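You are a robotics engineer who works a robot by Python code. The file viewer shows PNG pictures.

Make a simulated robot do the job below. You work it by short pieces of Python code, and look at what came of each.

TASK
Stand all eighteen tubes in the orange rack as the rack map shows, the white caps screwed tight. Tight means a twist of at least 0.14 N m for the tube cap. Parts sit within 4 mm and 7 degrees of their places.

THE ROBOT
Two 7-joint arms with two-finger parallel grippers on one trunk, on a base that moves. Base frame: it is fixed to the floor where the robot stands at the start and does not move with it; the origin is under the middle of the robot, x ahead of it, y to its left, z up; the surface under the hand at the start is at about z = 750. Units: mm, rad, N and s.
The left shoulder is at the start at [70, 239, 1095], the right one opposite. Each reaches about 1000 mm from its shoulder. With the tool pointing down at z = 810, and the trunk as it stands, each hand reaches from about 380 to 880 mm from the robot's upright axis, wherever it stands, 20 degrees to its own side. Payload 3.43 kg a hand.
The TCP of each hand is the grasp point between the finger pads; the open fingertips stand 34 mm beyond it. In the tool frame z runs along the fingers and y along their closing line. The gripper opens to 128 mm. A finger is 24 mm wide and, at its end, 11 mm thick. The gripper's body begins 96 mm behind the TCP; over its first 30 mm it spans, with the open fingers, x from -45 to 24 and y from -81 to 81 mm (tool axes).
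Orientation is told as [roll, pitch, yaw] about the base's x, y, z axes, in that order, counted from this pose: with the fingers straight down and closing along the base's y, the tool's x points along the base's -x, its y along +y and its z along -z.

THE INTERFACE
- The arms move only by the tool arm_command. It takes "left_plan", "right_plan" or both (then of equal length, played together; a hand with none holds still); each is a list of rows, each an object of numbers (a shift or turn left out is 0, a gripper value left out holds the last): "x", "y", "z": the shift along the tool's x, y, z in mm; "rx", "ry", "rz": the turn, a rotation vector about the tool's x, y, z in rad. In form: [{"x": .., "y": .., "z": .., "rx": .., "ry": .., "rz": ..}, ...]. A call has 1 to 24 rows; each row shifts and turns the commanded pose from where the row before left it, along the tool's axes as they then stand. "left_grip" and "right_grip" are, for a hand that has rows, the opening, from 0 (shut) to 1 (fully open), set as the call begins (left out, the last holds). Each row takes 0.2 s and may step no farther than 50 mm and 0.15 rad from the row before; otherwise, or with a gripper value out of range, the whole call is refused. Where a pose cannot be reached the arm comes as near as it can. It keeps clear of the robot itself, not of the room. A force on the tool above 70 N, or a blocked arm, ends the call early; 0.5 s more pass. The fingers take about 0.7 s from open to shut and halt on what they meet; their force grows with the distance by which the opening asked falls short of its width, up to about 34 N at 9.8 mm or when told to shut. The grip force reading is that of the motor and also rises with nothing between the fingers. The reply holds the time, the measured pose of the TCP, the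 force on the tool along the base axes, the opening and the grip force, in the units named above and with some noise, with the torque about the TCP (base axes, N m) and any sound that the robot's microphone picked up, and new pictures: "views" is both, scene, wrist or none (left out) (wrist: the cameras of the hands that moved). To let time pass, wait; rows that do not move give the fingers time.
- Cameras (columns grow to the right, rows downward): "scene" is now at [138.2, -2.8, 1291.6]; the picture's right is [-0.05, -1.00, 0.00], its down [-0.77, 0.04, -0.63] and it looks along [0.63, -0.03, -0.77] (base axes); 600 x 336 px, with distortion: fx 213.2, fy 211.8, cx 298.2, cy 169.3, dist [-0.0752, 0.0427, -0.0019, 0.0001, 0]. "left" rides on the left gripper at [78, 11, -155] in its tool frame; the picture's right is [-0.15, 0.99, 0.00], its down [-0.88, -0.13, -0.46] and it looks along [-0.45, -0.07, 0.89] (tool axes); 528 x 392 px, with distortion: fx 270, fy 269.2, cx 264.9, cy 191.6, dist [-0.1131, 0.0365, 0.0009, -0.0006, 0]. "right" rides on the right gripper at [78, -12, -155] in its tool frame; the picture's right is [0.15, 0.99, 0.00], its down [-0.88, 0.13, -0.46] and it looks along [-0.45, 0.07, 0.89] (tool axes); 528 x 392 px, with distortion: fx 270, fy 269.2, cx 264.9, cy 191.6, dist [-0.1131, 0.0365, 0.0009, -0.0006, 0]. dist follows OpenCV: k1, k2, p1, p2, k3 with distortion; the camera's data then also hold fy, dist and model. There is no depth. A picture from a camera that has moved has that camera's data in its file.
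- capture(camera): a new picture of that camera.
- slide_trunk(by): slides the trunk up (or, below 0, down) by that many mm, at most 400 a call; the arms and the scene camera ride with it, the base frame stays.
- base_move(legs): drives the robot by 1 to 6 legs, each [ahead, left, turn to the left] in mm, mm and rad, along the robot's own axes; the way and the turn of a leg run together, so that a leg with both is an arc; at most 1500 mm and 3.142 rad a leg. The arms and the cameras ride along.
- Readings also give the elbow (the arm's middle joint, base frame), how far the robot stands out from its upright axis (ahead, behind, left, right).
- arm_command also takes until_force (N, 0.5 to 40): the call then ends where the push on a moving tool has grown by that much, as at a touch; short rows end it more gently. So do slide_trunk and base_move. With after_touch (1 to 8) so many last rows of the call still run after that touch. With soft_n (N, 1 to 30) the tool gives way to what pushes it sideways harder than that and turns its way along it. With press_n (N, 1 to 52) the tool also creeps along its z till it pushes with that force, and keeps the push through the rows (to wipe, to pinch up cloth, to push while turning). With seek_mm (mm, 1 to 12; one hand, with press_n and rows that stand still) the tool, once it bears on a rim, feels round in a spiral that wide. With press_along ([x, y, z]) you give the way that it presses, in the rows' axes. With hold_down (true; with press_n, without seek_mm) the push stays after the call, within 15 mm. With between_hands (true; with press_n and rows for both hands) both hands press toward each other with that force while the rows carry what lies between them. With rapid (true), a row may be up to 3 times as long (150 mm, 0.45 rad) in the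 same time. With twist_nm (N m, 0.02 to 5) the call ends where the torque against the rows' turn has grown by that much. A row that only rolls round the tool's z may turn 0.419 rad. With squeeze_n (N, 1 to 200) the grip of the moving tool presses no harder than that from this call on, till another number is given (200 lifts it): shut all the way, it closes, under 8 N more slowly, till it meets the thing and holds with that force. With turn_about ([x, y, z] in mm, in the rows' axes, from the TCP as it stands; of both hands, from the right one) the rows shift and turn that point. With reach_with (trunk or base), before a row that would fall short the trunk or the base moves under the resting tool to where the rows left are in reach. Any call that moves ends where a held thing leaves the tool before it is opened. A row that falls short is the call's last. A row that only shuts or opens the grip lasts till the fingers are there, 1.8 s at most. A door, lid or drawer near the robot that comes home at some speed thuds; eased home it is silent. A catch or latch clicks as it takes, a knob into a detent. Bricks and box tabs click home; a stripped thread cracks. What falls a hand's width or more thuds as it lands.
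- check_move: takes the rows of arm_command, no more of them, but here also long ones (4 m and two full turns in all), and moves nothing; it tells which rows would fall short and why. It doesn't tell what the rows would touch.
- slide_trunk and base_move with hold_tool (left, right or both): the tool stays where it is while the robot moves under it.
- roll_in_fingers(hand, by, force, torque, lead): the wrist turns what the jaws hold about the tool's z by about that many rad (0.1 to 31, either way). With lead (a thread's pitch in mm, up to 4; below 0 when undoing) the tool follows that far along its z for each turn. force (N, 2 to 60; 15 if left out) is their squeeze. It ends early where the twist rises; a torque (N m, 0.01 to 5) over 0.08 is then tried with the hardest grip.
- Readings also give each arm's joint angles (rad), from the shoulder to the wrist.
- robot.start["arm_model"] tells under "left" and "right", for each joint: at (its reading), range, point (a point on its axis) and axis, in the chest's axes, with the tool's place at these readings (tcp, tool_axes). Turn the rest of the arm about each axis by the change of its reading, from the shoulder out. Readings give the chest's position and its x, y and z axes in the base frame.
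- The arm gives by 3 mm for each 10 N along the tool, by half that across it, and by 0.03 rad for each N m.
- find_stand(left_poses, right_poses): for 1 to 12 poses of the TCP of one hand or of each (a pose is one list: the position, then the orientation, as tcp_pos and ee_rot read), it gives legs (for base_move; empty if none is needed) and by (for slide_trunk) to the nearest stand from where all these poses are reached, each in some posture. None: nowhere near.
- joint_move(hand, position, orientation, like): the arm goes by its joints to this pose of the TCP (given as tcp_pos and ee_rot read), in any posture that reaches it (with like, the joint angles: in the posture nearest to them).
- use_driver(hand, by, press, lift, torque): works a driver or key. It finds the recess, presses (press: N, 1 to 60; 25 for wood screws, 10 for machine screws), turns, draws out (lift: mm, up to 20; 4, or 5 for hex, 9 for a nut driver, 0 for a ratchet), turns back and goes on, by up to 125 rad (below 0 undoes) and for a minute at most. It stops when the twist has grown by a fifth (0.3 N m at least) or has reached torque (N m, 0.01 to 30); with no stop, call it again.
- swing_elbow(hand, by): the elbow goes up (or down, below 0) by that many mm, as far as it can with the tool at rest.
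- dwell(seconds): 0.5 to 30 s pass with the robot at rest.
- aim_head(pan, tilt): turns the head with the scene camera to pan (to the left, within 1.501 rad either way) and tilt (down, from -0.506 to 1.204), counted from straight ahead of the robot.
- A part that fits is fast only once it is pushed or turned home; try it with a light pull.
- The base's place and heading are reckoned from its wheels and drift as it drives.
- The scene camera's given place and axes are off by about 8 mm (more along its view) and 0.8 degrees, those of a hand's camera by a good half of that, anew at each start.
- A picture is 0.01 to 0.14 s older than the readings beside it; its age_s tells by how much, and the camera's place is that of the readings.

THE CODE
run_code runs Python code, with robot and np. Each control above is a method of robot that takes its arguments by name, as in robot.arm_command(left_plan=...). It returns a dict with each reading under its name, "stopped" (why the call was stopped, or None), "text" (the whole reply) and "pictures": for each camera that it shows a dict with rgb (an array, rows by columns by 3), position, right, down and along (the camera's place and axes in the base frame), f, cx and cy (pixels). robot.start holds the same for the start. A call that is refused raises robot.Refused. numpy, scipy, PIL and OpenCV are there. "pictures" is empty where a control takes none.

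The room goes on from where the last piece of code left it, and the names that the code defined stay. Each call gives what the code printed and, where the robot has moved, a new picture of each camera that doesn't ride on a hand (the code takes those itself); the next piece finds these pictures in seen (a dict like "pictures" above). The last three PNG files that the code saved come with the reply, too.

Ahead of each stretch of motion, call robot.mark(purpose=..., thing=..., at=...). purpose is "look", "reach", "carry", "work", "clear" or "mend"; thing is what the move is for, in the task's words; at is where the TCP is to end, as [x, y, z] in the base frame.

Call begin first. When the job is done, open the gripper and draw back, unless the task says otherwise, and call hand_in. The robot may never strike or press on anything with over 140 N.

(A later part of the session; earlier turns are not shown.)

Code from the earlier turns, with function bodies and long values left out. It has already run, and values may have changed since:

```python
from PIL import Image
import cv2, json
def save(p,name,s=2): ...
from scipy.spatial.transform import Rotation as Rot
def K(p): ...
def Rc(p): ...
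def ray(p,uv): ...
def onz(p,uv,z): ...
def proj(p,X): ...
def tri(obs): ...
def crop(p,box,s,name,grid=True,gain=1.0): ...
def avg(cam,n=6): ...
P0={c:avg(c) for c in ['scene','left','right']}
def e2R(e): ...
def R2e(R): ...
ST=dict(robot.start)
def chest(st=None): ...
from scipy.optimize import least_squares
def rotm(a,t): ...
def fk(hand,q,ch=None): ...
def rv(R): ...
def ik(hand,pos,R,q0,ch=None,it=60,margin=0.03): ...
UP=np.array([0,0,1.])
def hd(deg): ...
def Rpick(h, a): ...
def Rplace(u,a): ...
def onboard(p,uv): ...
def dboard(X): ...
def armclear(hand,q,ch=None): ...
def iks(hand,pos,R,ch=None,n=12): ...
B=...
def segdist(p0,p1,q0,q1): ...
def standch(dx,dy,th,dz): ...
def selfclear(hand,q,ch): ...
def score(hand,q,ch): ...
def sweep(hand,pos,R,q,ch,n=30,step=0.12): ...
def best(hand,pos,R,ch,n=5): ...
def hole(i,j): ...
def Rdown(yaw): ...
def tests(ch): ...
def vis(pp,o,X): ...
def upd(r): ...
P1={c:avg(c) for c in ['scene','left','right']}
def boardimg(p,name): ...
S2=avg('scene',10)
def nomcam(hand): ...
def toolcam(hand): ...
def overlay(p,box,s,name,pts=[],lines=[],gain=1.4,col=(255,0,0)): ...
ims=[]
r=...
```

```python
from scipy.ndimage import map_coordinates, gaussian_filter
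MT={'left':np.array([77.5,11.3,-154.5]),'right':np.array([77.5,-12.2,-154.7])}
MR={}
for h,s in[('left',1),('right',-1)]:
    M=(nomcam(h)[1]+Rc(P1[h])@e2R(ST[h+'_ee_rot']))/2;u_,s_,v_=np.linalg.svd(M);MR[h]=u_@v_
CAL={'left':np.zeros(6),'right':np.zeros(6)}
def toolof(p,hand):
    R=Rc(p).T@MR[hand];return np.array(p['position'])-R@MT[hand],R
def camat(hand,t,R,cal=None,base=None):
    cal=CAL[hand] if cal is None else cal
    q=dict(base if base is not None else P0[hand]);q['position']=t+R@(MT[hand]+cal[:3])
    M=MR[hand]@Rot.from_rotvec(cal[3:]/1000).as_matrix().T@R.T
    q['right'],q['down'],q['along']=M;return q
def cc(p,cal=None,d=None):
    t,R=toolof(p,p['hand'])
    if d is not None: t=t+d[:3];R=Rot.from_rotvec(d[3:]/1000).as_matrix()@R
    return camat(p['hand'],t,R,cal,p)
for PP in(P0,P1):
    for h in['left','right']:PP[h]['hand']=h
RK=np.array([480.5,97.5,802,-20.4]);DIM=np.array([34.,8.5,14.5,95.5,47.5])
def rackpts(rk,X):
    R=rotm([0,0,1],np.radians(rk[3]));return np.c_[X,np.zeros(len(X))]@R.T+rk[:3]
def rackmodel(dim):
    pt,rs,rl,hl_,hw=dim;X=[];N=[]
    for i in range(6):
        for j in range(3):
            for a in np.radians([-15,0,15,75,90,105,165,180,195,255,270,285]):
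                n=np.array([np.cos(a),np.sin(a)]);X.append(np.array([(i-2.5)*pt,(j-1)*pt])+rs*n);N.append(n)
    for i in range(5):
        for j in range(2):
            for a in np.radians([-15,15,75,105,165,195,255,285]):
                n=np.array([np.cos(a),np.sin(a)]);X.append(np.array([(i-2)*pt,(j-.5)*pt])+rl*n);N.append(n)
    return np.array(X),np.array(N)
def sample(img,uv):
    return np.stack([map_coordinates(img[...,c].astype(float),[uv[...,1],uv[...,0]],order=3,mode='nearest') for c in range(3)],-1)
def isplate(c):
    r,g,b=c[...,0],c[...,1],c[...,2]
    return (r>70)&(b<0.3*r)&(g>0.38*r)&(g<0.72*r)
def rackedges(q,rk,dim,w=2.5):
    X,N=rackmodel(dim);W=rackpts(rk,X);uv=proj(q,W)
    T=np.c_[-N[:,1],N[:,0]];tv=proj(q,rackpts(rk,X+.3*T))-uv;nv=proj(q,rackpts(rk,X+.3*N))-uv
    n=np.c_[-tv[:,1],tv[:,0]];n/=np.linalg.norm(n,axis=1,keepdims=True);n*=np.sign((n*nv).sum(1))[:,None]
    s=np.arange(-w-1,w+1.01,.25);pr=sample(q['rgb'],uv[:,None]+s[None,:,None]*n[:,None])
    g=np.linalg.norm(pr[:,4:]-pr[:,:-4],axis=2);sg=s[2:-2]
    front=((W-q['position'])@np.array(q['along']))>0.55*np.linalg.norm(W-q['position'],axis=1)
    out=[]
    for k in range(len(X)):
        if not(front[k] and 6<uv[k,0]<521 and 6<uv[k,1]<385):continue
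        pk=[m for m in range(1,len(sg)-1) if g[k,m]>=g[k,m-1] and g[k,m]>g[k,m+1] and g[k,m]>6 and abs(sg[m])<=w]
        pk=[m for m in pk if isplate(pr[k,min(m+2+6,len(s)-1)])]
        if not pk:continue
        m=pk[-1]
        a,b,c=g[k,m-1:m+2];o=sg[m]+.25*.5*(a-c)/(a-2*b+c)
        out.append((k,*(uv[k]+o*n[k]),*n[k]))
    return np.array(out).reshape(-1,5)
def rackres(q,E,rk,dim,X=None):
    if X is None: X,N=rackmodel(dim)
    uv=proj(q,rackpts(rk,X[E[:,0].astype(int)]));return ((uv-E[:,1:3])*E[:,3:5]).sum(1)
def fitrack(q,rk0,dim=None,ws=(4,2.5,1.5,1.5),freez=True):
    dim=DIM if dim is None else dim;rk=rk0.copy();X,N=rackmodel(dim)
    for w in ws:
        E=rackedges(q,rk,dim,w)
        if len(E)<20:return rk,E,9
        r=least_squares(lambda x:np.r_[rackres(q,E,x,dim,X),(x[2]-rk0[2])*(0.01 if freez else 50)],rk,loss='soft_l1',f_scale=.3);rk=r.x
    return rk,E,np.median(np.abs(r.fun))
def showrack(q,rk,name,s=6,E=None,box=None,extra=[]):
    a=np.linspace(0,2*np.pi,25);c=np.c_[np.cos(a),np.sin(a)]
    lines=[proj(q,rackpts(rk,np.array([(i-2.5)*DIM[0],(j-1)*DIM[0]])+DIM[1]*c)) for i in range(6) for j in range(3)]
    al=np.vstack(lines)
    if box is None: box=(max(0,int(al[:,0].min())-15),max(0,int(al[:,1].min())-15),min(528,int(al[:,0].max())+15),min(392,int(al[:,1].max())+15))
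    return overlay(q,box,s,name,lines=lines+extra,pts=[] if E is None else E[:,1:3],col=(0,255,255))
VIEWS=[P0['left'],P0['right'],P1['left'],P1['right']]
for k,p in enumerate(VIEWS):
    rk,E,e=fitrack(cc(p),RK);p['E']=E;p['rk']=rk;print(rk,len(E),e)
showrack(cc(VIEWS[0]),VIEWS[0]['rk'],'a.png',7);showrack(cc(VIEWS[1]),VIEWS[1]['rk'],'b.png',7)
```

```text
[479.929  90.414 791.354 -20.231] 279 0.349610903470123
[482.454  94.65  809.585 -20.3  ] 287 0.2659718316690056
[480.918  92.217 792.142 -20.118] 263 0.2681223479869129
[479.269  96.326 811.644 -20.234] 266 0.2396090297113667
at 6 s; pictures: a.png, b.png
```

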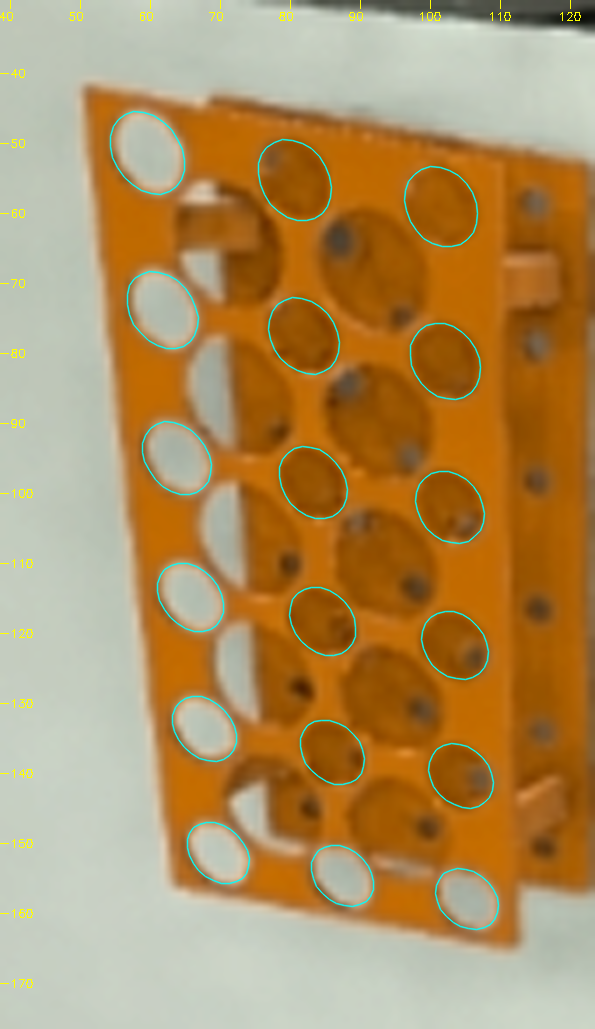

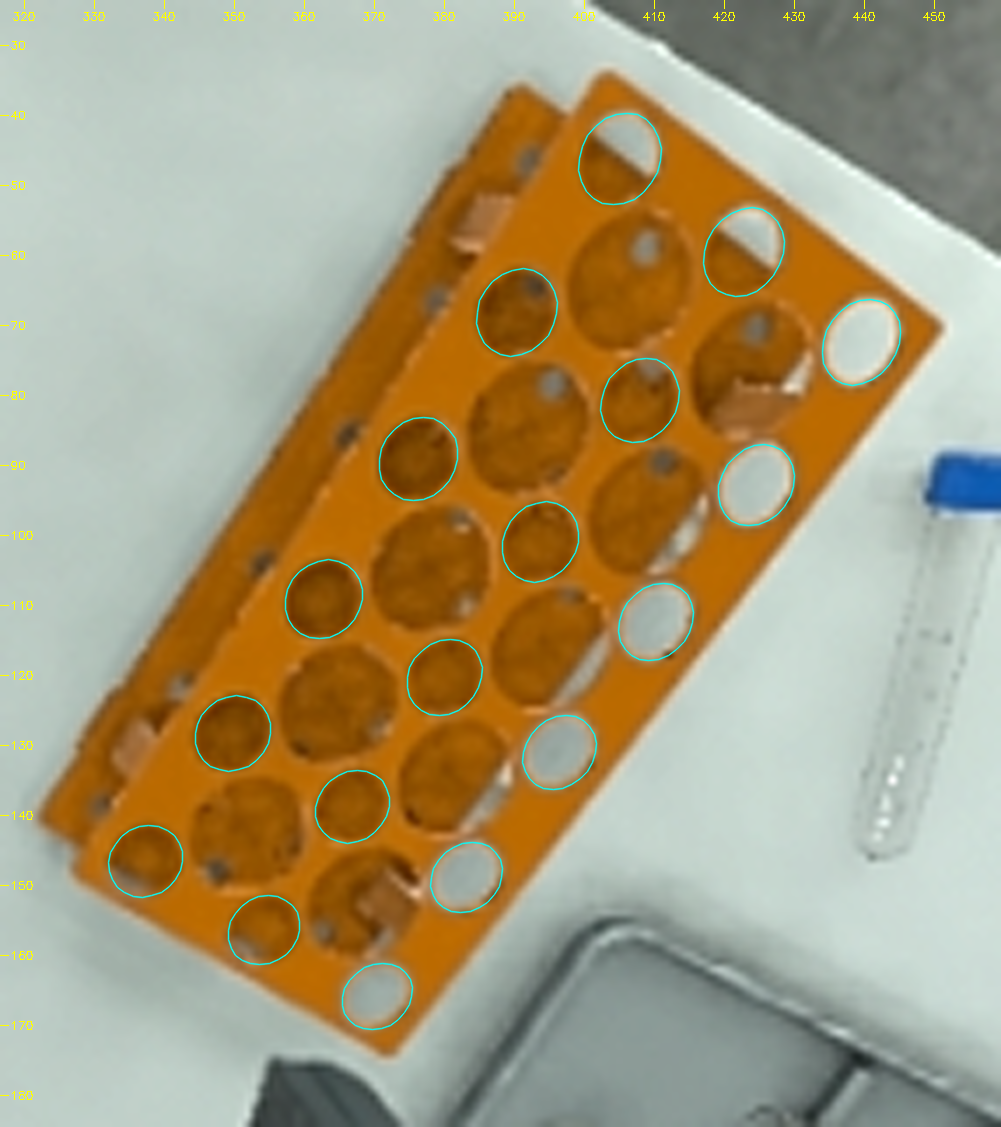

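```python
FOBS=[('left',128,[(174.0,165.6),(181.7,191.3),(340.7,142.2),(341,169.5)]),('right',128,[(178.3,149.3),(178.3,179),(355.3,174.6),(346.8,201.2)])]
for p in VIEWS:p['ep']=0
RKS={0:RK.copy()}
FW=11.3
def bundle(views,free_dim=True,sp=0.4,sr=1.0,verbose=True,extra=None):
    global RK,FW
    eps=sorted(set(p['ep'] for p in views));n=len(views)
    x0=np.r_[CAL['left'],CAL['right'],DIM[:3],FW,RKS[eps[-1]][2],np.concatenate([RKS[e][[0,1,3]] for e in eps]),np.zeros(6*n)]
    o=17+3*len(eps)
    def rkof(x,e):
        k=17+3*eps.index(e);return np.array([x[k],x[k+1],x[16],x[k+2]])
    def f(x):
        cal={'left':x[:6],'right':x[6:12]};dim=np.r_[x[12:15],DIM[3:]];X,_=rackmodel(dim);r=[]
        for k,p in enumerate(views):
            d=x[o+6*k:o+6*k+6]
            r.append(rackres(cc(p,cal[p['hand']],d),p['E'],rkof(x,p['ep']),dim,X)/0.6);r.append(d/np.array([sp]*3+[sr]*3))
        for h,w,uv in FOBS:
            q=camat(h,np.zeros(3),np.eye(3),cal[h]);fw=x[15]
            r.append(((proj(q,[[fw,-w/2,34],[-fw,-w/2,34],[fw,w/2,34],[-fw,w/2,34]])-uv)/0.6).ravel())
        for h in cal:r.append(cal[h]/np.array([4,4,4,6,6,6.]))
        if extra is not None: r.append(extra(cal,x[16]))
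        return np.concatenate(r)
    r=least_squares(f,x0,loss='soft_l1',f_scale=1.0,max_nfev=30);x=r.x
    CAL['left']=x[:6];CAL['right']=x[6:12];DIM[:3]=x[12:15];FW=x[15]
    for e in eps:RKS[e]=rkof(x,e)
    RK=RKS[eps[-1]].copy()
    sd=np.sqrt(np.diag(np.linalg.inv(r.jac.T@r.jac)))
    for k,p in enumerate(views):p['d']=x[o+6*k:o+6*k+6]
    if verbose:
        print('cal',CAL,'\nsd',sd[:12],'\ndim',DIM,'fw',FW,'rack',RKS,'sd',sd[12:o])
        for k,p in enumerate(views):print(p['hand'],len(p['E']),p['d'],np.median(np.abs(rackres(cc(p,None,p['d']),p['E'],RKS[p['ep']],DIM))).round(2))
        for h,w,uv in FOBS:print(h,w,(proj(camat(h,np.zeros(3),np.eye(3)),[[FW,-w/2,34],[-FW,-w/2,34],[FW,w/2,34],[-FW,w/2,34]])-uv).ravel())
np.set_printoptions(precision=2)
bundle(VIEWS)
for p in VIEWS:p['E']=rackedges(cc(p,None,p['d']),RK,DIM,1.5)
bundle(VIEWS)
```

```text
cal {'left': array([-1.43,  6.73, -4.01,  8.11,  1.57, -2.28]), 'right': array([ 2.36, -0.1 , 10.11,  4.12, -7.18, -1.52])} 
sd [0.69 0.64 0.78 2.37 2.71 2.85 0.75 0.77 0.68 3.29 3.56 2.65] 
dim [34.09  8.47 13.75 95.5  47.5 ] fw 11.356091538649029 rack {0: array([481.88,  93.67, 798.3 , -20.05])} sd [0.09 0.05 0.08 0.22 1.78 1.29 0.72 0.18]
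left 279 [ 0.21  0.03  0.04 -0.44  0.02  0.82] 0.23
right 287 [-0.76  0.19  0.1   0.82  0.56  0.36] 0.18
left 263 [-0.06  0.01 -0.02  0.12  0.03 -0.31] 0.19
right 266 [ 0.27 -0.25 -0.12 -1.12 -0.83 -0.29] 0.13
left 128 [-0.3  -0.6   0.03 -0.52 -0.08  0.14  0.29  0.83]
right 128 [ 0.16  0.4  -0.01 -0.27  0.04 -0.01 -0.16  0.06]
cal {'left': array([-1.46,  6.68, -3.97,  8.06,  1.65, -2.76]), 'right': array([ 2.45, -0.17, 10.1 ,  3.85, -7.57, -1.59])} 
sd [0.69 0.64 0.79 2.39 2.7  2.87 0.75 0.78 0.68 3.33 3.56 2.66] 
dim [34.1   8.48 13.76 95.5  47.5 ] fw 11.362179487711789 rack {0: array([482.01,  93.73, 798.36, -20.04])} sd [0.09 0.05 0.08 0.22 1.8  1.28 0.73 0.18]
left 282 [ 0.23  0.03  0.03 -0.51 -0.01  0.74] 0.24
right 287 [-0.69  0.17  0.13  0.89  0.5   0.45] 0.18
left 263 [-0.06  0.02 -0.02  0.17  0.07 -0.24] 0.21
right 265 [ 0.24 -0.25 -0.14 -1.2  -0.75 -0.38] 0.12
left 128 [-0.33 -0.65 -0.   -0.54 -0.05  0.16  0.3   0.87]
right 128 [ 0.19  0.4   0.01 -0.26  0.03 -0.01 -0.18  0.06]
at 6 s; pictures: none, as the robot has not moved
```

```python
from scipy import ndimage as ndi
def cmask(rgb,col):
    hsv=cv2.cvtColor(rgb,cv2.COLOR_RGB2HSV).astype(float);Hh=hsv[...,0]*2;Ss=hsv[...,1]/255;V=hsv[...,2]
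    if col=='blue':return (Hh>200)&(Hh<235)&(Ss>.5)&(V>40)
    if col=='green':return (Hh>100)&(Hh<150)&(Ss>.42)&(V>30)
    if col=='purple':return (Hh>255)&(Hh<295)&(Ss>.38)&(V>30)
    if col=='pink':return (Hh>320)&(Hh<355)&(Ss>.28)&(V>70)
def blobs(p,col,mn=12):
    m=ndi.binary_fill_holes(cmask(p['rgb'],col));l,n=ndi.label(m);o=[]
    for k in range(1,n+1):
        yy,xx=np.nonzero(l==k)
        if len(yy)>=mn:o.append((xx.mean(),yy.mean(),len(yy)))
    return np.array(o).reshape(-1,3)
CV=[cc(p,None,p['d']) for p in VIEWS]
for name in ['b1','b2','b3','b4','b5','b6']:
    obs=[]
    for q in CV:
        b=blobs(q,'blue');uv=proj(q,np.r_[B[name][0],765])[0];d=np.linalg.norm(b[:,:2]-uv,axis=1)
        if d.min()<10 and not(name=='b5' and q is CV[1]):obs.append((q,b[d.argmin(),:2]))
    print(name,len(obs),tri(obs))
crop(CV[2],(170,105,305,220),9,'a.png',gain=1.4)
```

```text
b1 4 (array([435.55, 218.11, 761.35]), [array([0.1, 0.3]), array([-0. , -0.3]), array([-0. ,  0.1]), array([ 0.2, -0.1])])
b2 2 (array([817.73,   9.35, 758.41]), [array([-0.,  0.]), array([ 0., -0.])])
b3 3 (array([ 826.19, -282.85,  769.17]), [array([ 0.1, -1.7]), array([0.1, 1.6]), array([-0.3,  0.3])])
b4 3 (array([ 704.52, -404.9 ,  770.17]), [array([-0.7,  1.2]), array([ 0.3, -0.8]), array([-0.,  0.])])
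b5 2 (array([ 659.45, -298.23,  765.21]), [array([-0. , -0.3]), array([-0.1,  0.4])])
b6 2 (array([ 596.01, -500.95,  755.85]), [array([0. , 0.1]), array([-0. , -0.1])])
at 6 s; pictures: a.png
```

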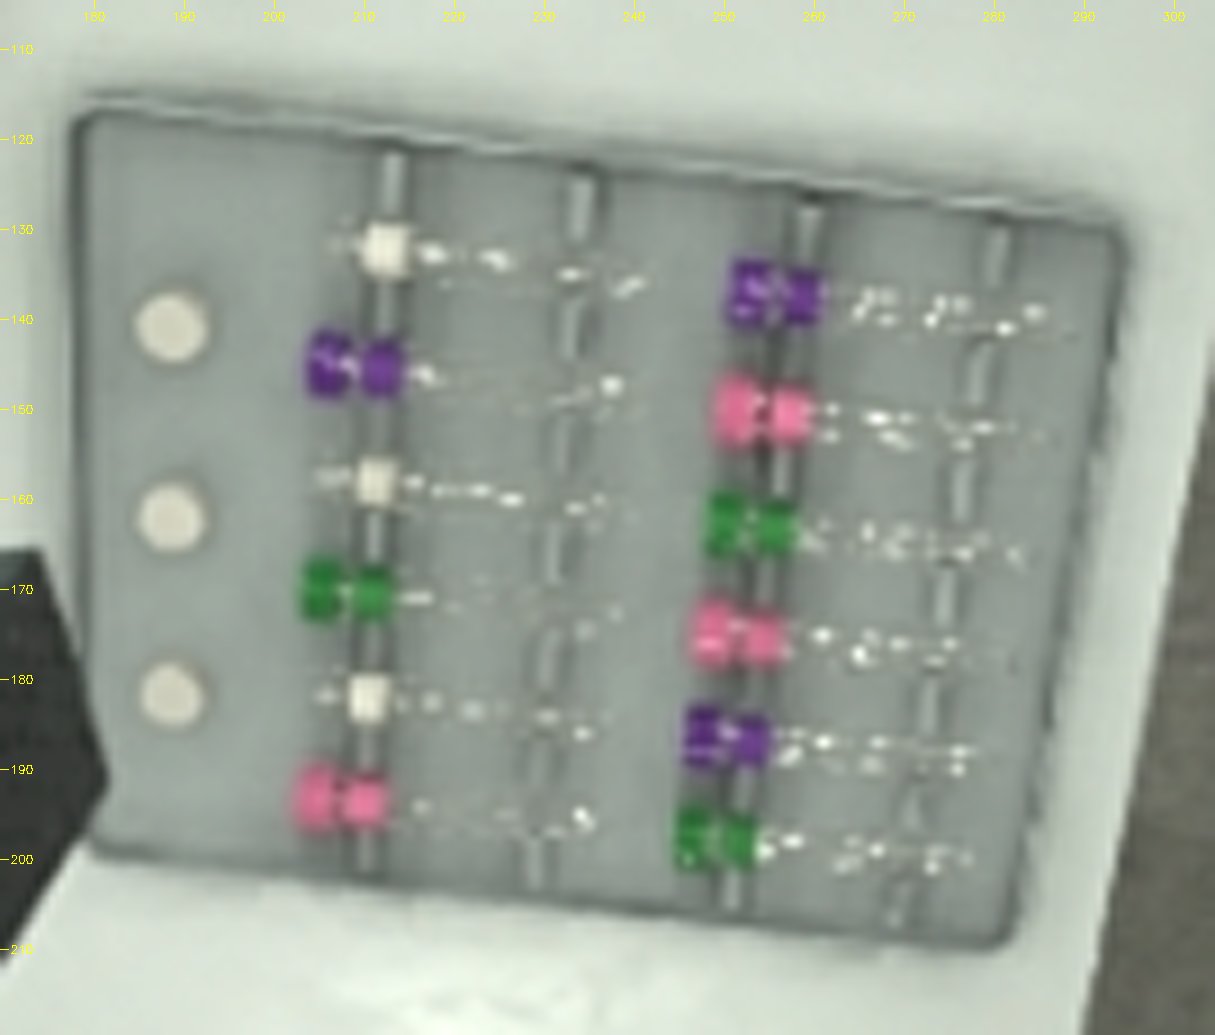

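```python
tr={'w1':(212.3,132),'w2':(211.2,158),'w3':(210.3,182),'pu1':(206,145),'g1':(205.2,170),'pk1':(204.5,193),'pu2':(253,137),'pk2':(251.5,150.3),'g2':(250,163),'pk3':(248.7,175),'pu3':(247.5,186.5),'g3':(246.3,197.7),'c1':(188.5,141),'c2':(188.5,162),'c3':(188.5,182)}
TR={k:onz(CV[2],uv,765)[0] for k,uv in tr.items()}
for k in TR:print(k,TR[k])
print(tri([(CV[0],(185.8,175)),(CV[1],(414.5,201)),(CV[2],tr['pu1'])]),tri([(CV[0],(248.2,165)),(CV[1],(469.5,207.8)),(CV[2],tr['pu2'])]),tri([(CV[1],(398,189.7)),(CV[2],tr['c1'])]))
d=TR['g3']-TR['pu2'];print(np.linalg.norm(d)/5,np.degrees(np.arctan2(d[1],d[0])))
def holexy(i,j,rk=None): return rackpts(RK if rk is None else rk,np.array([[(i-2.5)*DIM[0],(j-1)*DIM[0]]]))[0]
def fam(hand,pos,R,ch=None,n=14):
    ch=ch or chest();fs=[]
    for q in iks(hand,pos,R,ch,n):
        if any(min(np.abs(q-x).max() for x in f)<0.3 for f in fs):continue
        fs.append(sweep(hand,pos,R,q,ch,25,0.15))
    o=[]
    for f in fs:
        sc=[score(hand,q,ch) for q in f];k=int(np.argmax(sc));o.append(f[k]);print('   ',round(sc[k]),len(f),f[k],fk(hand,f[k],ch)[2][3])
    return o
hT=hd(75.5)
for a in(45,50):
  R=Rpick(hT,a);print('pick',a);fam('left',TR['g2']+25*hT-24*R[:,2],R)
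  R=Rplace(hd(-155),a);print('place');fam('left',holexy(0,1)+[0,0,40]-24*R[:,2],R)
R=Rpick(hd(9),55);print('b1');fam('left',np.array([460,222,760])-24*R[:,2],R)
```

```text
w1 [609.5  249.34 765.  ]
w2 [678.57 230.52 765.  ]
w3 [747.78 211.71 765.  ]
pu1 [641.09 225.07 765.  ]
g1 [710.27 206.13 765.  ]
pk1 [779.39 187.01 765.  ]
pu2 [637.76 350.81 765.  ]
pk2 [672.75 341.11 765.  ]
g2 [707.52 331.26 765.  ]
pk3 [741.8  321.85 765.  ]
pu3 [776.06 312.57 765.  ]
g3 [810.83 303.03 765.  ]
c1 [623.49 181.71 765.  ]
c2 [680.73 166.29 765.  ]
c3 [739.08 150.29 765.  ]
(array([641.41, 224.79, 765.  ]), [array([0.1, 0.1]), array([ 0.1, -0.2]), array([-0.1,  0.1])]) (array([638.71, 350.28, 764.09]), [array([0.2, 0.2]), array([ 0.2, -0.5]), array([-0.1,  0.3])]) (array([623.38, 181.78, 765.12]), [array([-0.,  0.]), array([-0., -0.])])
35.90917800770395 -15.43406403586691
pick 45
    45 13 [ 0.6   0.05 -0.3   1.08  2.56  1.61  1.51] [337.74 250.73 956.59]
    45 33 [ 1.    0.38 -1.47  1.08  0.47 -1.65 -0.98] [ 417.58  367.21 1074.43]
    45 14 [ 1.05  0.38 -1.57  1.08 -2.59  1.62  2.21] [ 425.76  367.98 1088.49]
place
    118 20 [ 1.32  0.6  -1.95  1.66 -1.    1.21  1.23] [ 425.68  457.49 1189.32]
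    118 19 [ 1.3   0.61 -1.92  1.66  2.12 -1.22 -1.9 ] [ 422.79  459.45 1183.75]
pick 50
    6 2 [ 1.46 -0.37  2.51  1.11 -0.24  0.47  1.94] [ 471.16  102.11 1220.41]
    53 13 [ 0.6   0.03 -0.2   1.11  2.58  1.61  1.43] [337.8  244.87 956.48]
    53 34 [ 0.79  0.33 -0.94  1.11  0.13 -1.7  -1.27] [ 378.7   354.18 1016.49]
place
    109 19 [ 1.32  0.58 -2.    1.58  2.27 -1.24 -2.02] [ 430.98  448.01 1188.1 ]
    109 19 [ 1.29  0.59 -1.93  1.58 -0.92  1.27  1.15] [ 424.83  452.43 1176.63]
b1
    -55 2 [-0.25 -0.34  0.14  2.23 -0.2  -1.3   2.96] [ -0.28  99.19 892.71]
    55 27 [ 0.07  0.63 -0.81  2.23 -0.07 -1.5  -2.02] [117.91 472.43 935.11]
at 6 s; pictures: none, as the robot has not moved
```

```python
from scipy.interpolate import CubicSpline, PchipInterpolator
from scipy.spatial.transform import Slerp, RotationSpline
def meas(hand): return np.array(ST[hand+'_tcp_pos']),e2R(ST[hand+'_ee_rot'])
CMD={h:meas(h) for h in['left','right']}
def rowsof(p,R,poses):
    rows=[]
    for p2,R2 in poses:
        d=R.T@(p2-p);w=rv(R.T@R2)
        rows.append(dict(zip(['x','y','z','rx','ry','rz'],[float(v) for v in np.r_[d,w]])));p,R=p2,R2
    return rows
def dense(wps,blend=40):
    # polyline through poses with rounded corners; returns dense poses
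    P_=[];R_=[]
    for (p0,Ra),(p1,Rb) in zip(wps[:-1],wps[1:]):
        w=rv(Ra.T@Rb);Ln=max(np.linalg.norm(p1-p0),np.linalg.norm(w)*300,1e-3);n=max(2,int(Ln/2))
        for t in np.arange(n)/n:P_.append(p0+(p1-p0)*t);R_.append(Ra@Rot.from_rotvec(w*t).as_matrix())
    P_.append(wps[-1][0]);R_.append(wps[-1][1]);P_=np.array(P_);Q=Rot.from_matrix(np.array(R_)).as_quat()
    for k in range(1,len(Q)):
        if Q[k]@Q[k-1]<0:Q[k]*=-1
    Z=np.c_[P_,Q];m=min(int(blend/2),len(Z)//2-1)
    if m>1 and len(wps)>2:
        Ze=np.r_[2*Z[0]-Z[m:0:-1],Z,2*Z[-1]-Z[-2:-m-2:-1]];ker=np.hanning(2*m+1);ker/=ker.sum()
        Z=np.stack([np.convolve(Ze[:,c],ker,'valid') for c in range(7)],1)
    return Z
def timed(Z,vmax=44,wmax=0.135,nmin=2,ramp=2.0,n=None):
    Rq=Rot.from_quat(Z[:,3:]);dp=np.linalg.norm(np.diff(Z[:,:3],axis=0),axis=1);dw=(Rq[:-1].inv()*Rq[1:]).magnitude()
    s=np.r_[0,np.cumsum(np.maximum(dp/vmax,dw/wmax)+1e-9)];T=s[-1]
    def prof(n):
        k=np.arange(n)+.5;return np.minimum(1,np.minimum(k,n-k)/ramp)
    if n is None:
        n=nmin
        while prof(n).sum()<T:n+=1
    v=prof(n);u=np.cumsum(v)/v.sum()*T
    Y=np.stack([np.interp(u,s,Z[:,c]) for c in range(7)],1)
    return [(y[:3],Rot.from_quat(y[3:]).as_matrix()) for y in Y]
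def plan(hand,wps,blend=40,start=None,**k): return timed(dense([start or CMD[hand]]+list(wps),blend),**k)
def simq(hand,poses,q=None,ch=None):
    q=np.array(ST[hand+'_joint angles']) if q is None else q;o=[]
    for p,R in poses:
        q,ok=ik(hand,p,R,q,ch or chest());o.append((q,ok))
    return o
Rg=Rpick(hT,47);Ag=TR['g2']+25*hT;hov=Ag-24*Rg[:,2]-60*Rg[:,2]+[0,0,40]
ql=np.array(ST['left_joint angles'])
for like in([1.0,.38,-1.47,1.08,.47,-1.65,-.98],[1.05,.38,-1.57,1.08,-2.59,1.62,2.21]):
    q1,ok=ik('left',hov,Rg,like);print(hov,q1,ok)
    for t in np.linspace(0,1,9):
        p,R,pts,_=fk('left',ql+(q1-ql)*t);print('  ',p.round(),R[:,2],pts[3].round(),round(segdist(p,p+1e-6,CMD['left'][0],hov)[0]))
```

```text
[699.44 300.   866.43] [ 1.08  0.42 -1.42  1.31  0.54 -1.86 -0.97] True
   [ 527.  393. 1291.] [ 0. -0. -1.] [ 300.  593. 1374.] 6
   [ 580.  253. 1277.] [ 0.03 -0.49 -0.87] [ 334.  573. 1356.] 140
   [ 634.  142. 1307.] [ 0.1  -0.85 -0.52] [ 364.  551. 1332.] 264
   [ 715.   90. 1342.] [ 0.31 -0.94 -0.13] [ 390.  527. 1302.] 351
   [ 814.  101. 1334.] [ 0.63 -0.77  0.11] [ 410.  501. 1268.] 392
   [ 894.  155. 1253.] [ 0.92 -0.4   0.04] [ 425.  473. 1230.] 381
   [ 909.  222. 1112.] [ 0.96  0.03 -0.26] [ 434.  445. 1190.] 305
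   [837. 276. 963.] [ 0.69  0.4  -0.61] [ 435.  414. 1148.] 167
   [699. 300. 866.] [ 0.17  0.66 -0.73] [ 430.  383. 1106.] 0
[699.44 300.   866.43] [ 1.14  0.42 -1.52  1.31 -2.51  1.83  2.23] True
   [ 527.  393. 1291.] [ 0. -0. -1.] [ 300.  593. 1374.] 6
   [ 572.  388. 1246.] [ 0.    0.08 -1.  ] [ 333.  573. 1358.] 22
   [ 611.  383. 1196.] [ 0.    0.18 -0.98] [ 363.  551. 1335.] 41
   [ 643.  375. 1143.] [ 0.01  0.27 -0.96] [ 389.  527. 1308.] 52
   [ 668.  366. 1087.] [ 0.02  0.36 -0.93] [ 410.  501. 1276.] 56
   [ 686.  355. 1031.] [ 0.04  0.45 -0.89] [ 426.  474. 1241.] 53
   [698. 341. 974.] [ 0.07  0.53 -0.84] [ 436.  446. 1203.] 42
   [702. 322. 919.] [ 0.11  0.6  -0.79] [ 440.  416. 1164.] 25
   [699. 300. 866.] [ 0.17  0.66 -0.73] [ 438.  385. 1124.] 0
at 6 s; pictures: none, as the robot has not moved
```

```python
def flip(q):
    q=np.array(q,float).copy();q[4]+=np.pi*(-1 if q[4]>0 else 1);q[5]*=-1;q[6]+=np.pi*(1 if q[6]<0 else -1);return q
def showsweep(hand,pos,R,q0,ch=None,ev=4):
    ch=ch or chest();q,ok=ik(hand,pos,R,q0,ch,200)
    if not ok:print('   none');return
    f=sweep(hand,pos,R,q,ch,25,0.15);f.sort(key=lambda q:q[2])
    for q in f[::ev]:print('   ',round(score(hand,q,ch)),q,fk(hand,q,ch)[2][3].round())
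for nm,pos,R,q0 in [('b1',np.array([460,222,760]),Rpick(hd(9),55),[.07,.63,-.81,2.23,-.07,-1.5,-2.02]),('b2',np.array([835,-5,760]),Rpick(hd(-38),47),[.9,0,-1,1,0,-1,-1.5]),('pu2',TR['pu2']+25*hT,Rg,[1.0,.38,-1.47,1.08,.47,-1.65,-.98]),('w1',TR['w1']+25*hT,Rg,[1.0,.38,-1.47,1.08,.47,-1.65,-.98]),('g3',TR['g3']+25*hT,Rg,[1.0,.38,-1.47,1.08,.47,-1.65,-.98]),('h52',holexy(5,2)+[0,0,80],Rplace(hd(-155),47),[1.3,.61,-1.92,1.66,2.12,-1.22,-1.9])]:
    print(nm);showsweep('left',pos-24*R[:,2],R,q0)
```

```text
b1
    6 [ 1.36  0.5  -2.54  2.23  0.17 -1.42 -0.66] [ 441.  428. 1186.]
    55 [ 1.15  0.69 -2.22  2.23  0.13 -1.47 -0.98] [ 380.  490. 1131.]
    55 [ 0.84  0.79 -1.82  2.23  0.08 -1.5  -1.28] [ 307.  522. 1072.]
    55 [ 0.52  0.8  -1.4   2.23  0.02 -1.52 -1.56] [ 234.  525. 1016.]
    55 [ 0.21  0.71 -1.    2.23 -0.04 -1.51 -1.86] [158. 499. 962.]
    55 [-0.04  0.52 -0.64  2.23 -0.1  -1.49 -2.2 ] [ 80. 436. 911.]
    46 [-0.2   0.24 -0.33  2.23 -0.16 -1.44 -2.59] [ 17. 331. 876.]
    -2 [-0.26 -0.06 -0.08  2.23 -0.19 -1.37 -2.97] [-10. 209. 872.]
b2
    8 [ 1.37  0.03 -2.5   0.85  1.97 -0.01 -2.96] [ 485.  234. 1182.]
    41 [ 1.33  0.07 -2.36  0.85  1.55 -0.08 -2.69] [ 482.  248. 1170.]
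    31 [ 1.19  0.16 -1.91  0.85  1.31 -0.29 -2.85] [ 464.  278. 1125.]
pu2
    6 [ 1.49  0.31 -2.54  1.41  1.17 -1.23 -0.41] [ 480.  353. 1234.]
    48 [ 1.33  0.46 -2.18  1.41  0.94 -1.46 -0.54] [ 451.  405. 1182.]
    48 [ 1.11  0.54 -1.77  1.41  0.69 -1.65 -0.72] [ 412.  433. 1118.]
    46 [ 0.88  0.54 -1.36  1.41  0.41 -1.78 -0.94] [ 371.  432. 1054.]
    33 [ 0.67  0.46 -0.97  1.41  0.11 -1.84 -1.19] [332. 406. 995.]
    36 [ 0.51  0.31 -0.61  1.41 -0.22 -1.83 -1.46] [297. 354. 946.]
    48 [ 0.42  0.11 -0.26  1.41 -0.55 -1.72 -1.72] [272. 278. 916.]
    48 [ 0.4  -0.12  0.08  1.41 -0.86 -1.53 -1.95] [265. 188. 913.]
    9 [ 0.46 -0.36  0.45  1.41 -1.13 -1.27 -2.12] [277. 102. 942.]
w1
    6 [ 1.49  0.13 -2.54  1.45  1.27 -1.3  -0.28] [ 494.  278. 1233.]
    48 [ 1.35  0.28 -2.23  1.45  1.05 -1.53 -0.38] [ 475.  333. 1183.]
    48 [ 1.14  0.38 -1.84  1.45  0.78 -1.75 -0.55] [ 439.  369. 1114.]
    20 [ 0.91  0.4  -1.47  1.45  0.48 -1.91 -0.77] [ 395.  376. 1047.]
    6 [ 0.74  0.36 -1.17  1.45  0.2  -1.98 -0.99] [357. 360. 997.]
g3
   none
h52
    6 [ 1.53  0.17 -2.44  0.9   2.83 -1.47 -2.44] [ 495.  291. 1251.]
    78 [ 1.41  0.26 -2.05  0.9   2.47 -1.56 -2.27] [ 484.  323. 1211.]
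    60 [ 1.26  0.31 -1.63  0.9   2.12 -1.71 -2.15] [ 468.  337. 1161.]
    24 [ 1.1   0.28 -1.21  0.9   1.78 -1.89 -2.07] [ 449.  329. 1111.]
at 6 s; pictures: none, as the robot has not moved
```

```python
q1,ok=ik('left',hov,Rg,[1.2,.45,-1.85,1.3,.8,-1.6,-.7]);print(q1,ok)
robot.mark(purpose='reach',thing='green-capped tube',at=[float(v) for v in hov])
try:
    r=upd(robot.joint_move(hand='left',position=[float(v) for v in hov],orientation=[float(v) for v in R2e(Rg)],like=[float(v) for v in q1]));print(r['text'])
except robot.Refused as e: print('refused',e)
```

```text
[ 1.3   0.41 -1.82  1.31  0.86 -1.7  -0.77] True
t: 13.8
left_tcp_pos: [700.4, 300.2, 867.4]
left_ee_rot: [0.0, 0.751, -1.829]
left_contact_force: [0.0, 0.1, 0.6]
left_wrist_torque: [0.0, -0.02, -0.01]
left_gripper_width: 127.6
left_grasp_force: 0.1
left_joint angles: [1.279, 0.422, -1.778, 1.34, 0.827, -1.726, -0.78]
left_elbow: [453.8, 385.3, 1172.7]
right_tcp_pos: [514.3, -87.3, 1266.0]
right_ee_rot: [-0.003, 0.002, 0.0]
right_contact_force: [0.0, 0.8, 0.3]
right_wrist_torque: [-0.02, 0.02, 0.03]
right_gripper_width: 128.2
right_grasp_force: 0.1
right_joint angles: [1.766, 0.452, -1.23, 1.88, -1.26, 1.913, -1.63]
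right_elbow: [460.3, -399.7, 1379.6]
trunk travel left (down, up): [-775.0, 165.0]
robot x, y, heading: [-1.1, -1.7, -0.001]
stands out: [781.0, 299.0, 467.0, 474.0]
chest position: [5.2, -0.7, 1293.2]
chest axes: [[1.0, 0.0, -0.0047], [0.0, 1.0, -0.0002], [0.0047, 0.0002, 1.0]]
head pan, tilt: [0.002, 0.998]
at 14 s; pictures: scene
```

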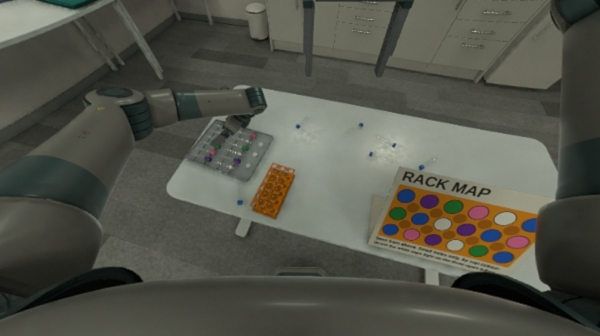

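```python
def shot(hand,n=4):
    p=avg(hand,n);p['hand']=hand;p['ST']=dict(ST);return p
CMD['left']=(hov.copy(),Rg.copy())
p2=shot('left');t,R=toolof(p2,'left');print(t,t-hov,rv(R@Rg.T)*1000,meas('left')[0]-hov,rv(meas('left')[1]@Rg.T)*1000)
q=cc(p2)
overlay(q,(0,0,528,392),2,'a.png',pts=proj(q,list(TR.values())))
overlay(q,(150,60,400,280),5,'b.png',pts=proj(q,list(TR.values())))
```

```text
[700.61 298.91 866.24] [ 1.17 -1.08 -0.2 ] [-0.29  0.57 -5.15] [0.96 0.2  0.97] [ 0.49 -0.13 -5.13]
at 14 s; pictures: a.png, b.png
```

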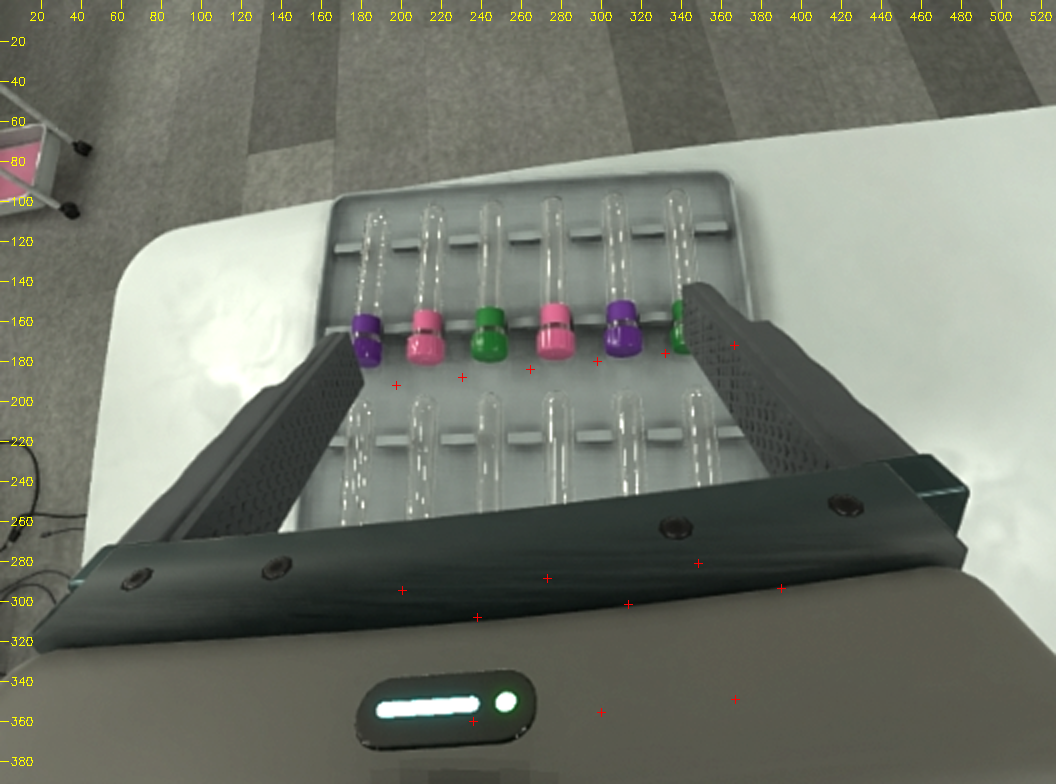

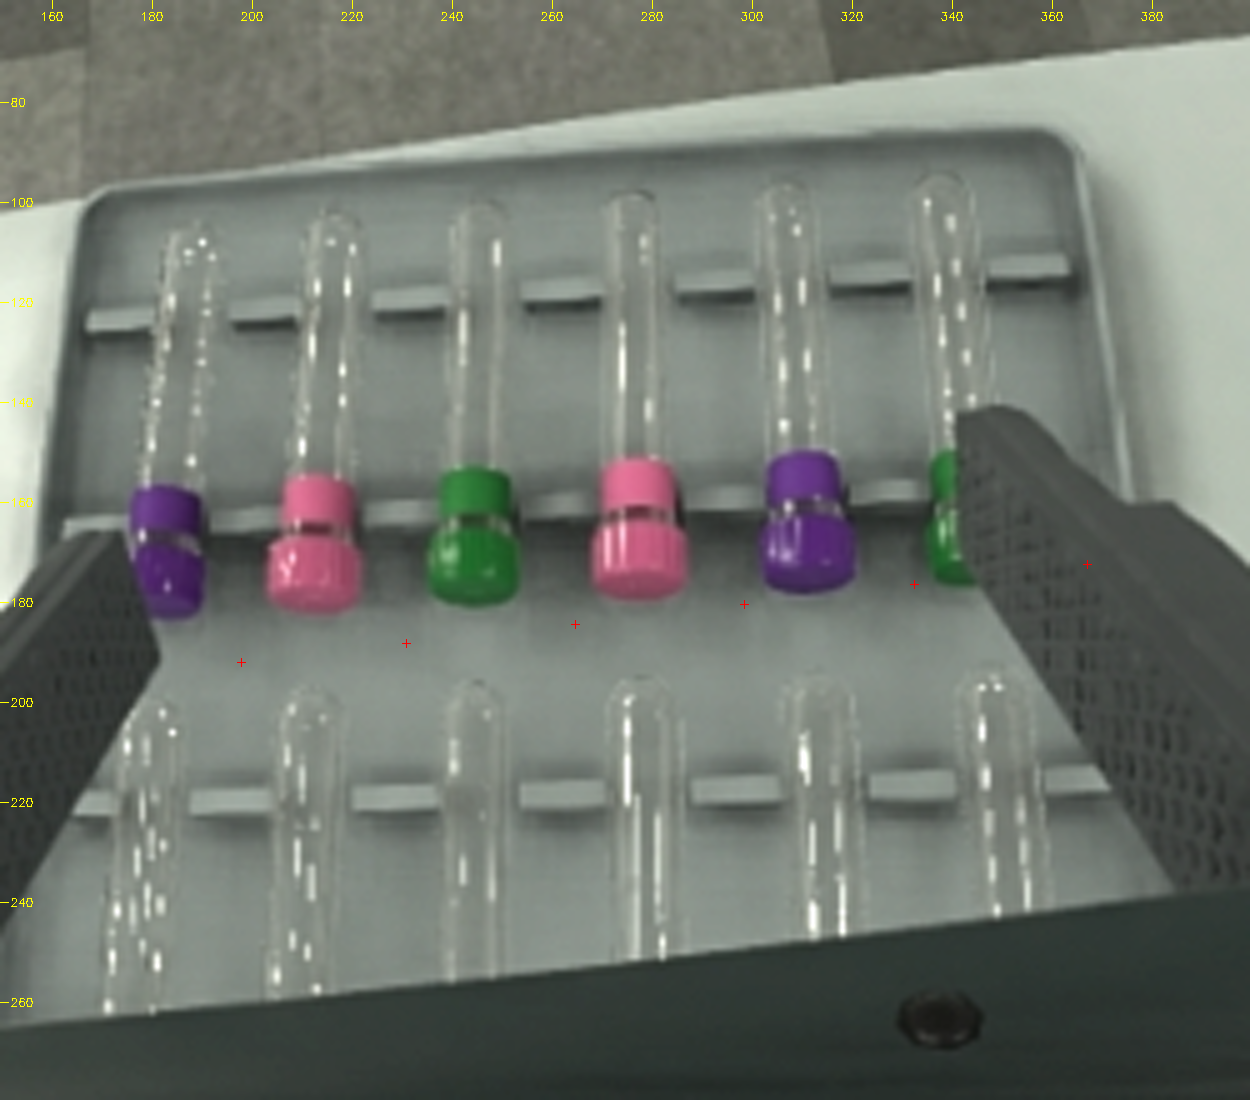

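```python
S3=avg('scene',6);pr=shot('right')
a=overlay(S2,(170,90,310,230),6,'a.png',pts=proj(S2,list(TR.values())))
t,R=toolof(p2,'left')
tips=np.array([[x,y,34] for x in(-11,11) for y in(-64,64)])@R.T+t
b=overlay(S3,(170,70,310,210),6,'a.png',pts=proj(S3,np.r_[list(TR.values()),tips]))
Image.fromarray(np.hstack([a,b])).save('a.png')
qr_=cc(pr);overlay(qr_,(280,60,500,280),5,'b.png',pts=proj(qr_,np.r_[list(TR.values()),tips]))
print(onz(q,[(212.5,175),(244.5,173.5),(277.5,172),(311,170.5)],765),q['position'],p2['position'],p2['along'],p2['right'],p2['age_s'])
print(fk('left',ST['left_joint angles'])[:2],Rg)
```

```text
[[658.74 363.   765.  ]
 [691.89 350.98 765.  ]
 [725.1  338.96 765.  ]
 [758.2  327.04 765.  ]] [ 704.69  243.65 1034.01] [ 699.2  249.  1032.1] [ 0.01  0.28 -0.96] [ 0.93 -0.36 -0.1 ] 0.052
(array([696.03, 298.56, 869.61]), array([[ 0.18,  0.97,  0.18],
       [ 0.71, -0.25,  0.66],
       [ 0.68,  0.  , -0.73]])) [[ 0.18  0.97  0.17]
 [ 0.71 -0.25  0.66]
 [ 0.68  0.   -0.73]]
at 14 s; pictures: a.png, b.png
```

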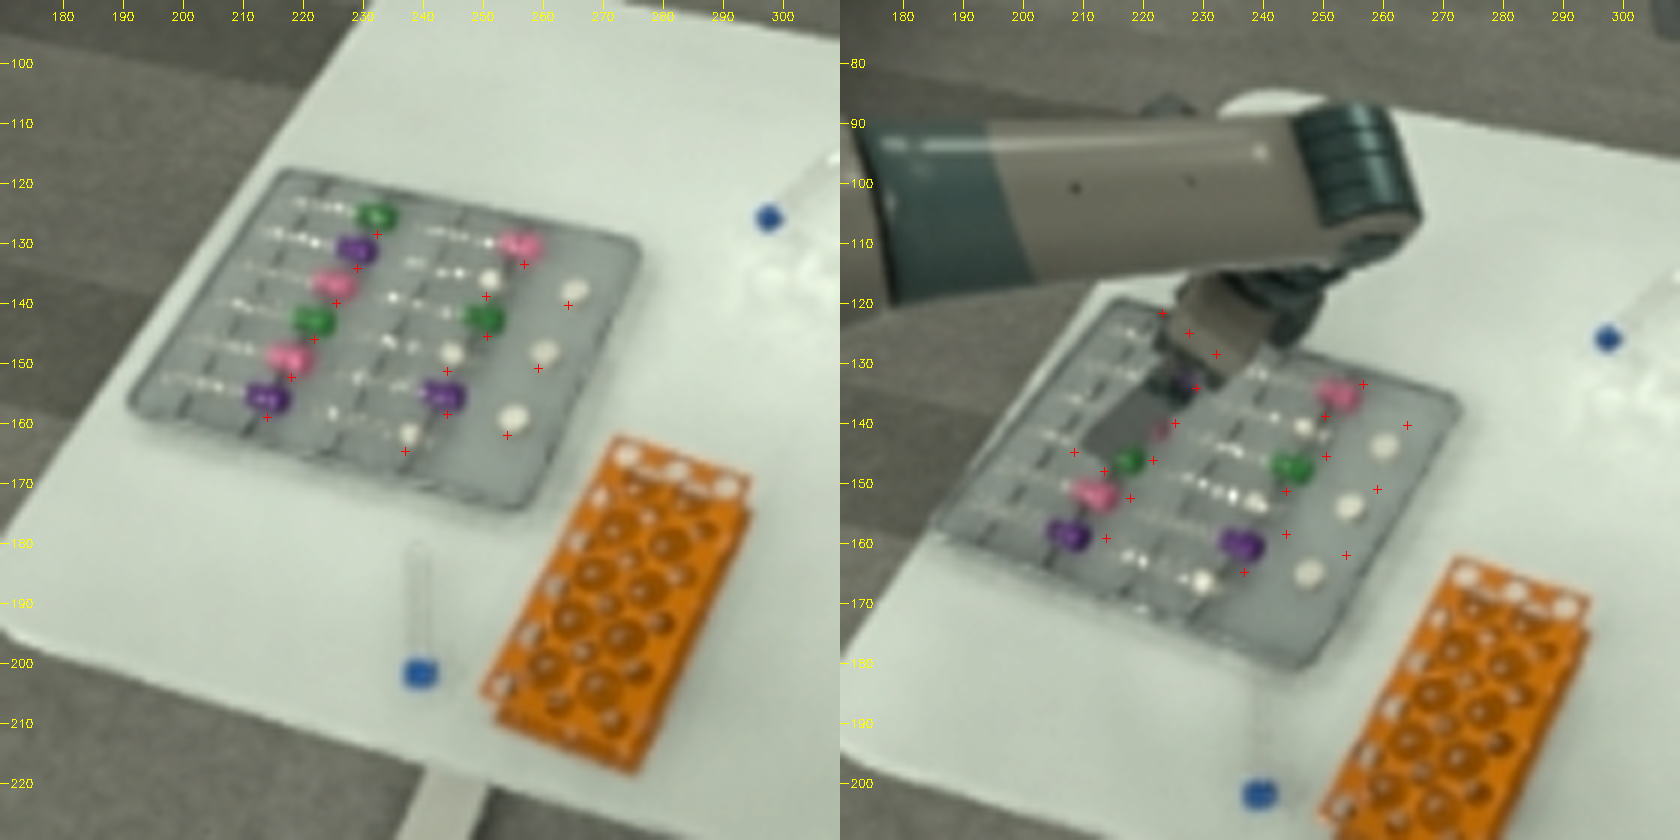

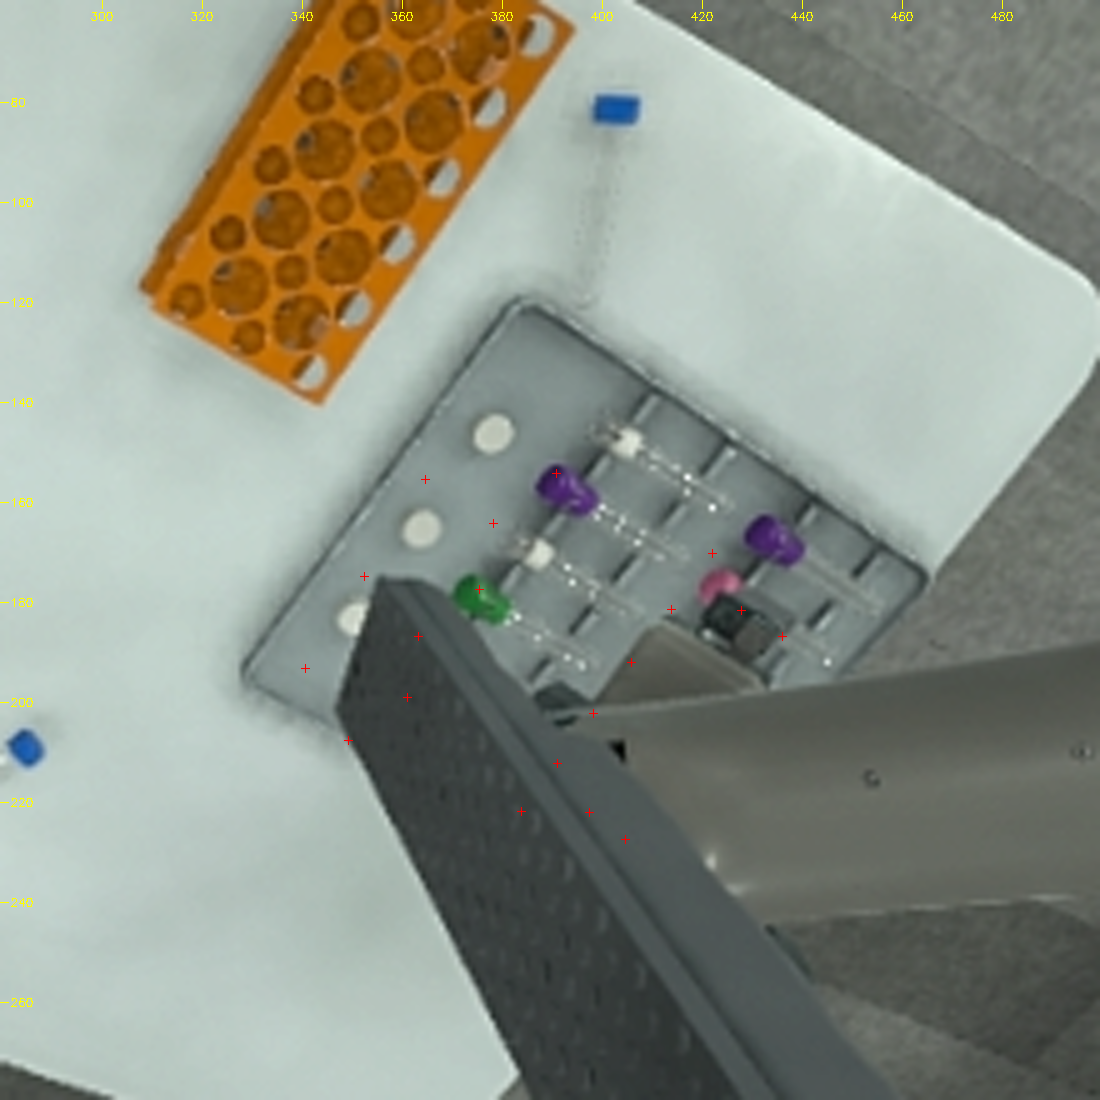

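```python
def ortho(q,c,h,z,ext,name=None,res=0.2,gain=1.4,pts=[],lines=[]):
    # image up = h ; ext=(l0,l1,s0,s1): lateral (to the right of h), along h
    rgt=np.cross(h,UP);l,s=np.meshgrid(np.arange(ext[0],ext[1],res),np.arange(ext[3],ext[2],-res))
    X=np.r_[c[:2],z]+l.reshape(-1,1)*rgt+s.reshape(-1,1)*h
    uv=proj(q,X).reshape(l.shape+(2,)).astype(np.float32)
    a=np.clip(cv2.remap(q['rgb'],uv[...,0],uv[...,1],cv2.INTER_CUBIC)*gain,0,255).astype(np.uint8)
    for v in range(int(np.ceil(ext[0]/10))*10,int(ext[1]),10):
        x=int((v-ext[0])/res);cv2.line(a,(x,0),(x,8),(255,255,0),1);cv2.putText(a,str(v),(x-8,20),0,.35,(255,255,0),1)
    for v in range(int(np.ceil(ext[2]/10))*10,int(ext[3]),10):
        y=int((ext[3]-v)/res);cv2.line(a,(0,y),(8,y),(255,255,0),1);cv2.putText(a,str(v),(10,y+4),0,.35,(255,255,0),1)
    f=lambda p:(int(round((p[0]-ext[0])/res)),int(round((ext[3]-p[1])/res)))
    for p in pts:cv2.drawMarker(a,f(p),(255,0,0),cv2.MARKER_CROSS,9,1)
    for ln in lines:cv2.line(a,f(ln[0]),f(ln[1]),(255,0,0),1)
    if name:Image.fromarray(a).save(name)
    return a
print(tri([(q,(181,178)),(qr_,(432.5,166.5))]),tri([(q,(212.5,175)),(qr_,(423.3,176.5))]))
g2=onz(q,[(244.5,173.5)],765)[0];hT=hd(70.1)
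ortho(q,g2,hT,765,(-100,130,-60,110),'a.png')
print(onz(qr_,[(378.3,146.3),(364,165.3),(390.7,156.3),(373.5,178.3),(404.7,148),(387,170.2)],765))
```

```text
(array([623.54, 375.3 , 764.02]), [array([-0.7, -0.7]), array([-0.5,  0. ])]) (array([657.31, 366.56, 758.12]), [array([-0.3, -0.3]), array([-0.2,  0. ])])
[[594.52 209.59 765.  ]
 [650.14 188.79 765.  ]
 [614.8  250.94 765.  ]
 [681.85 225.98 765.  ]
 [587.2  279.81 765.  ]
 [653.55 254.61 765.  ]]
at 14 s; pictures: a.png
```

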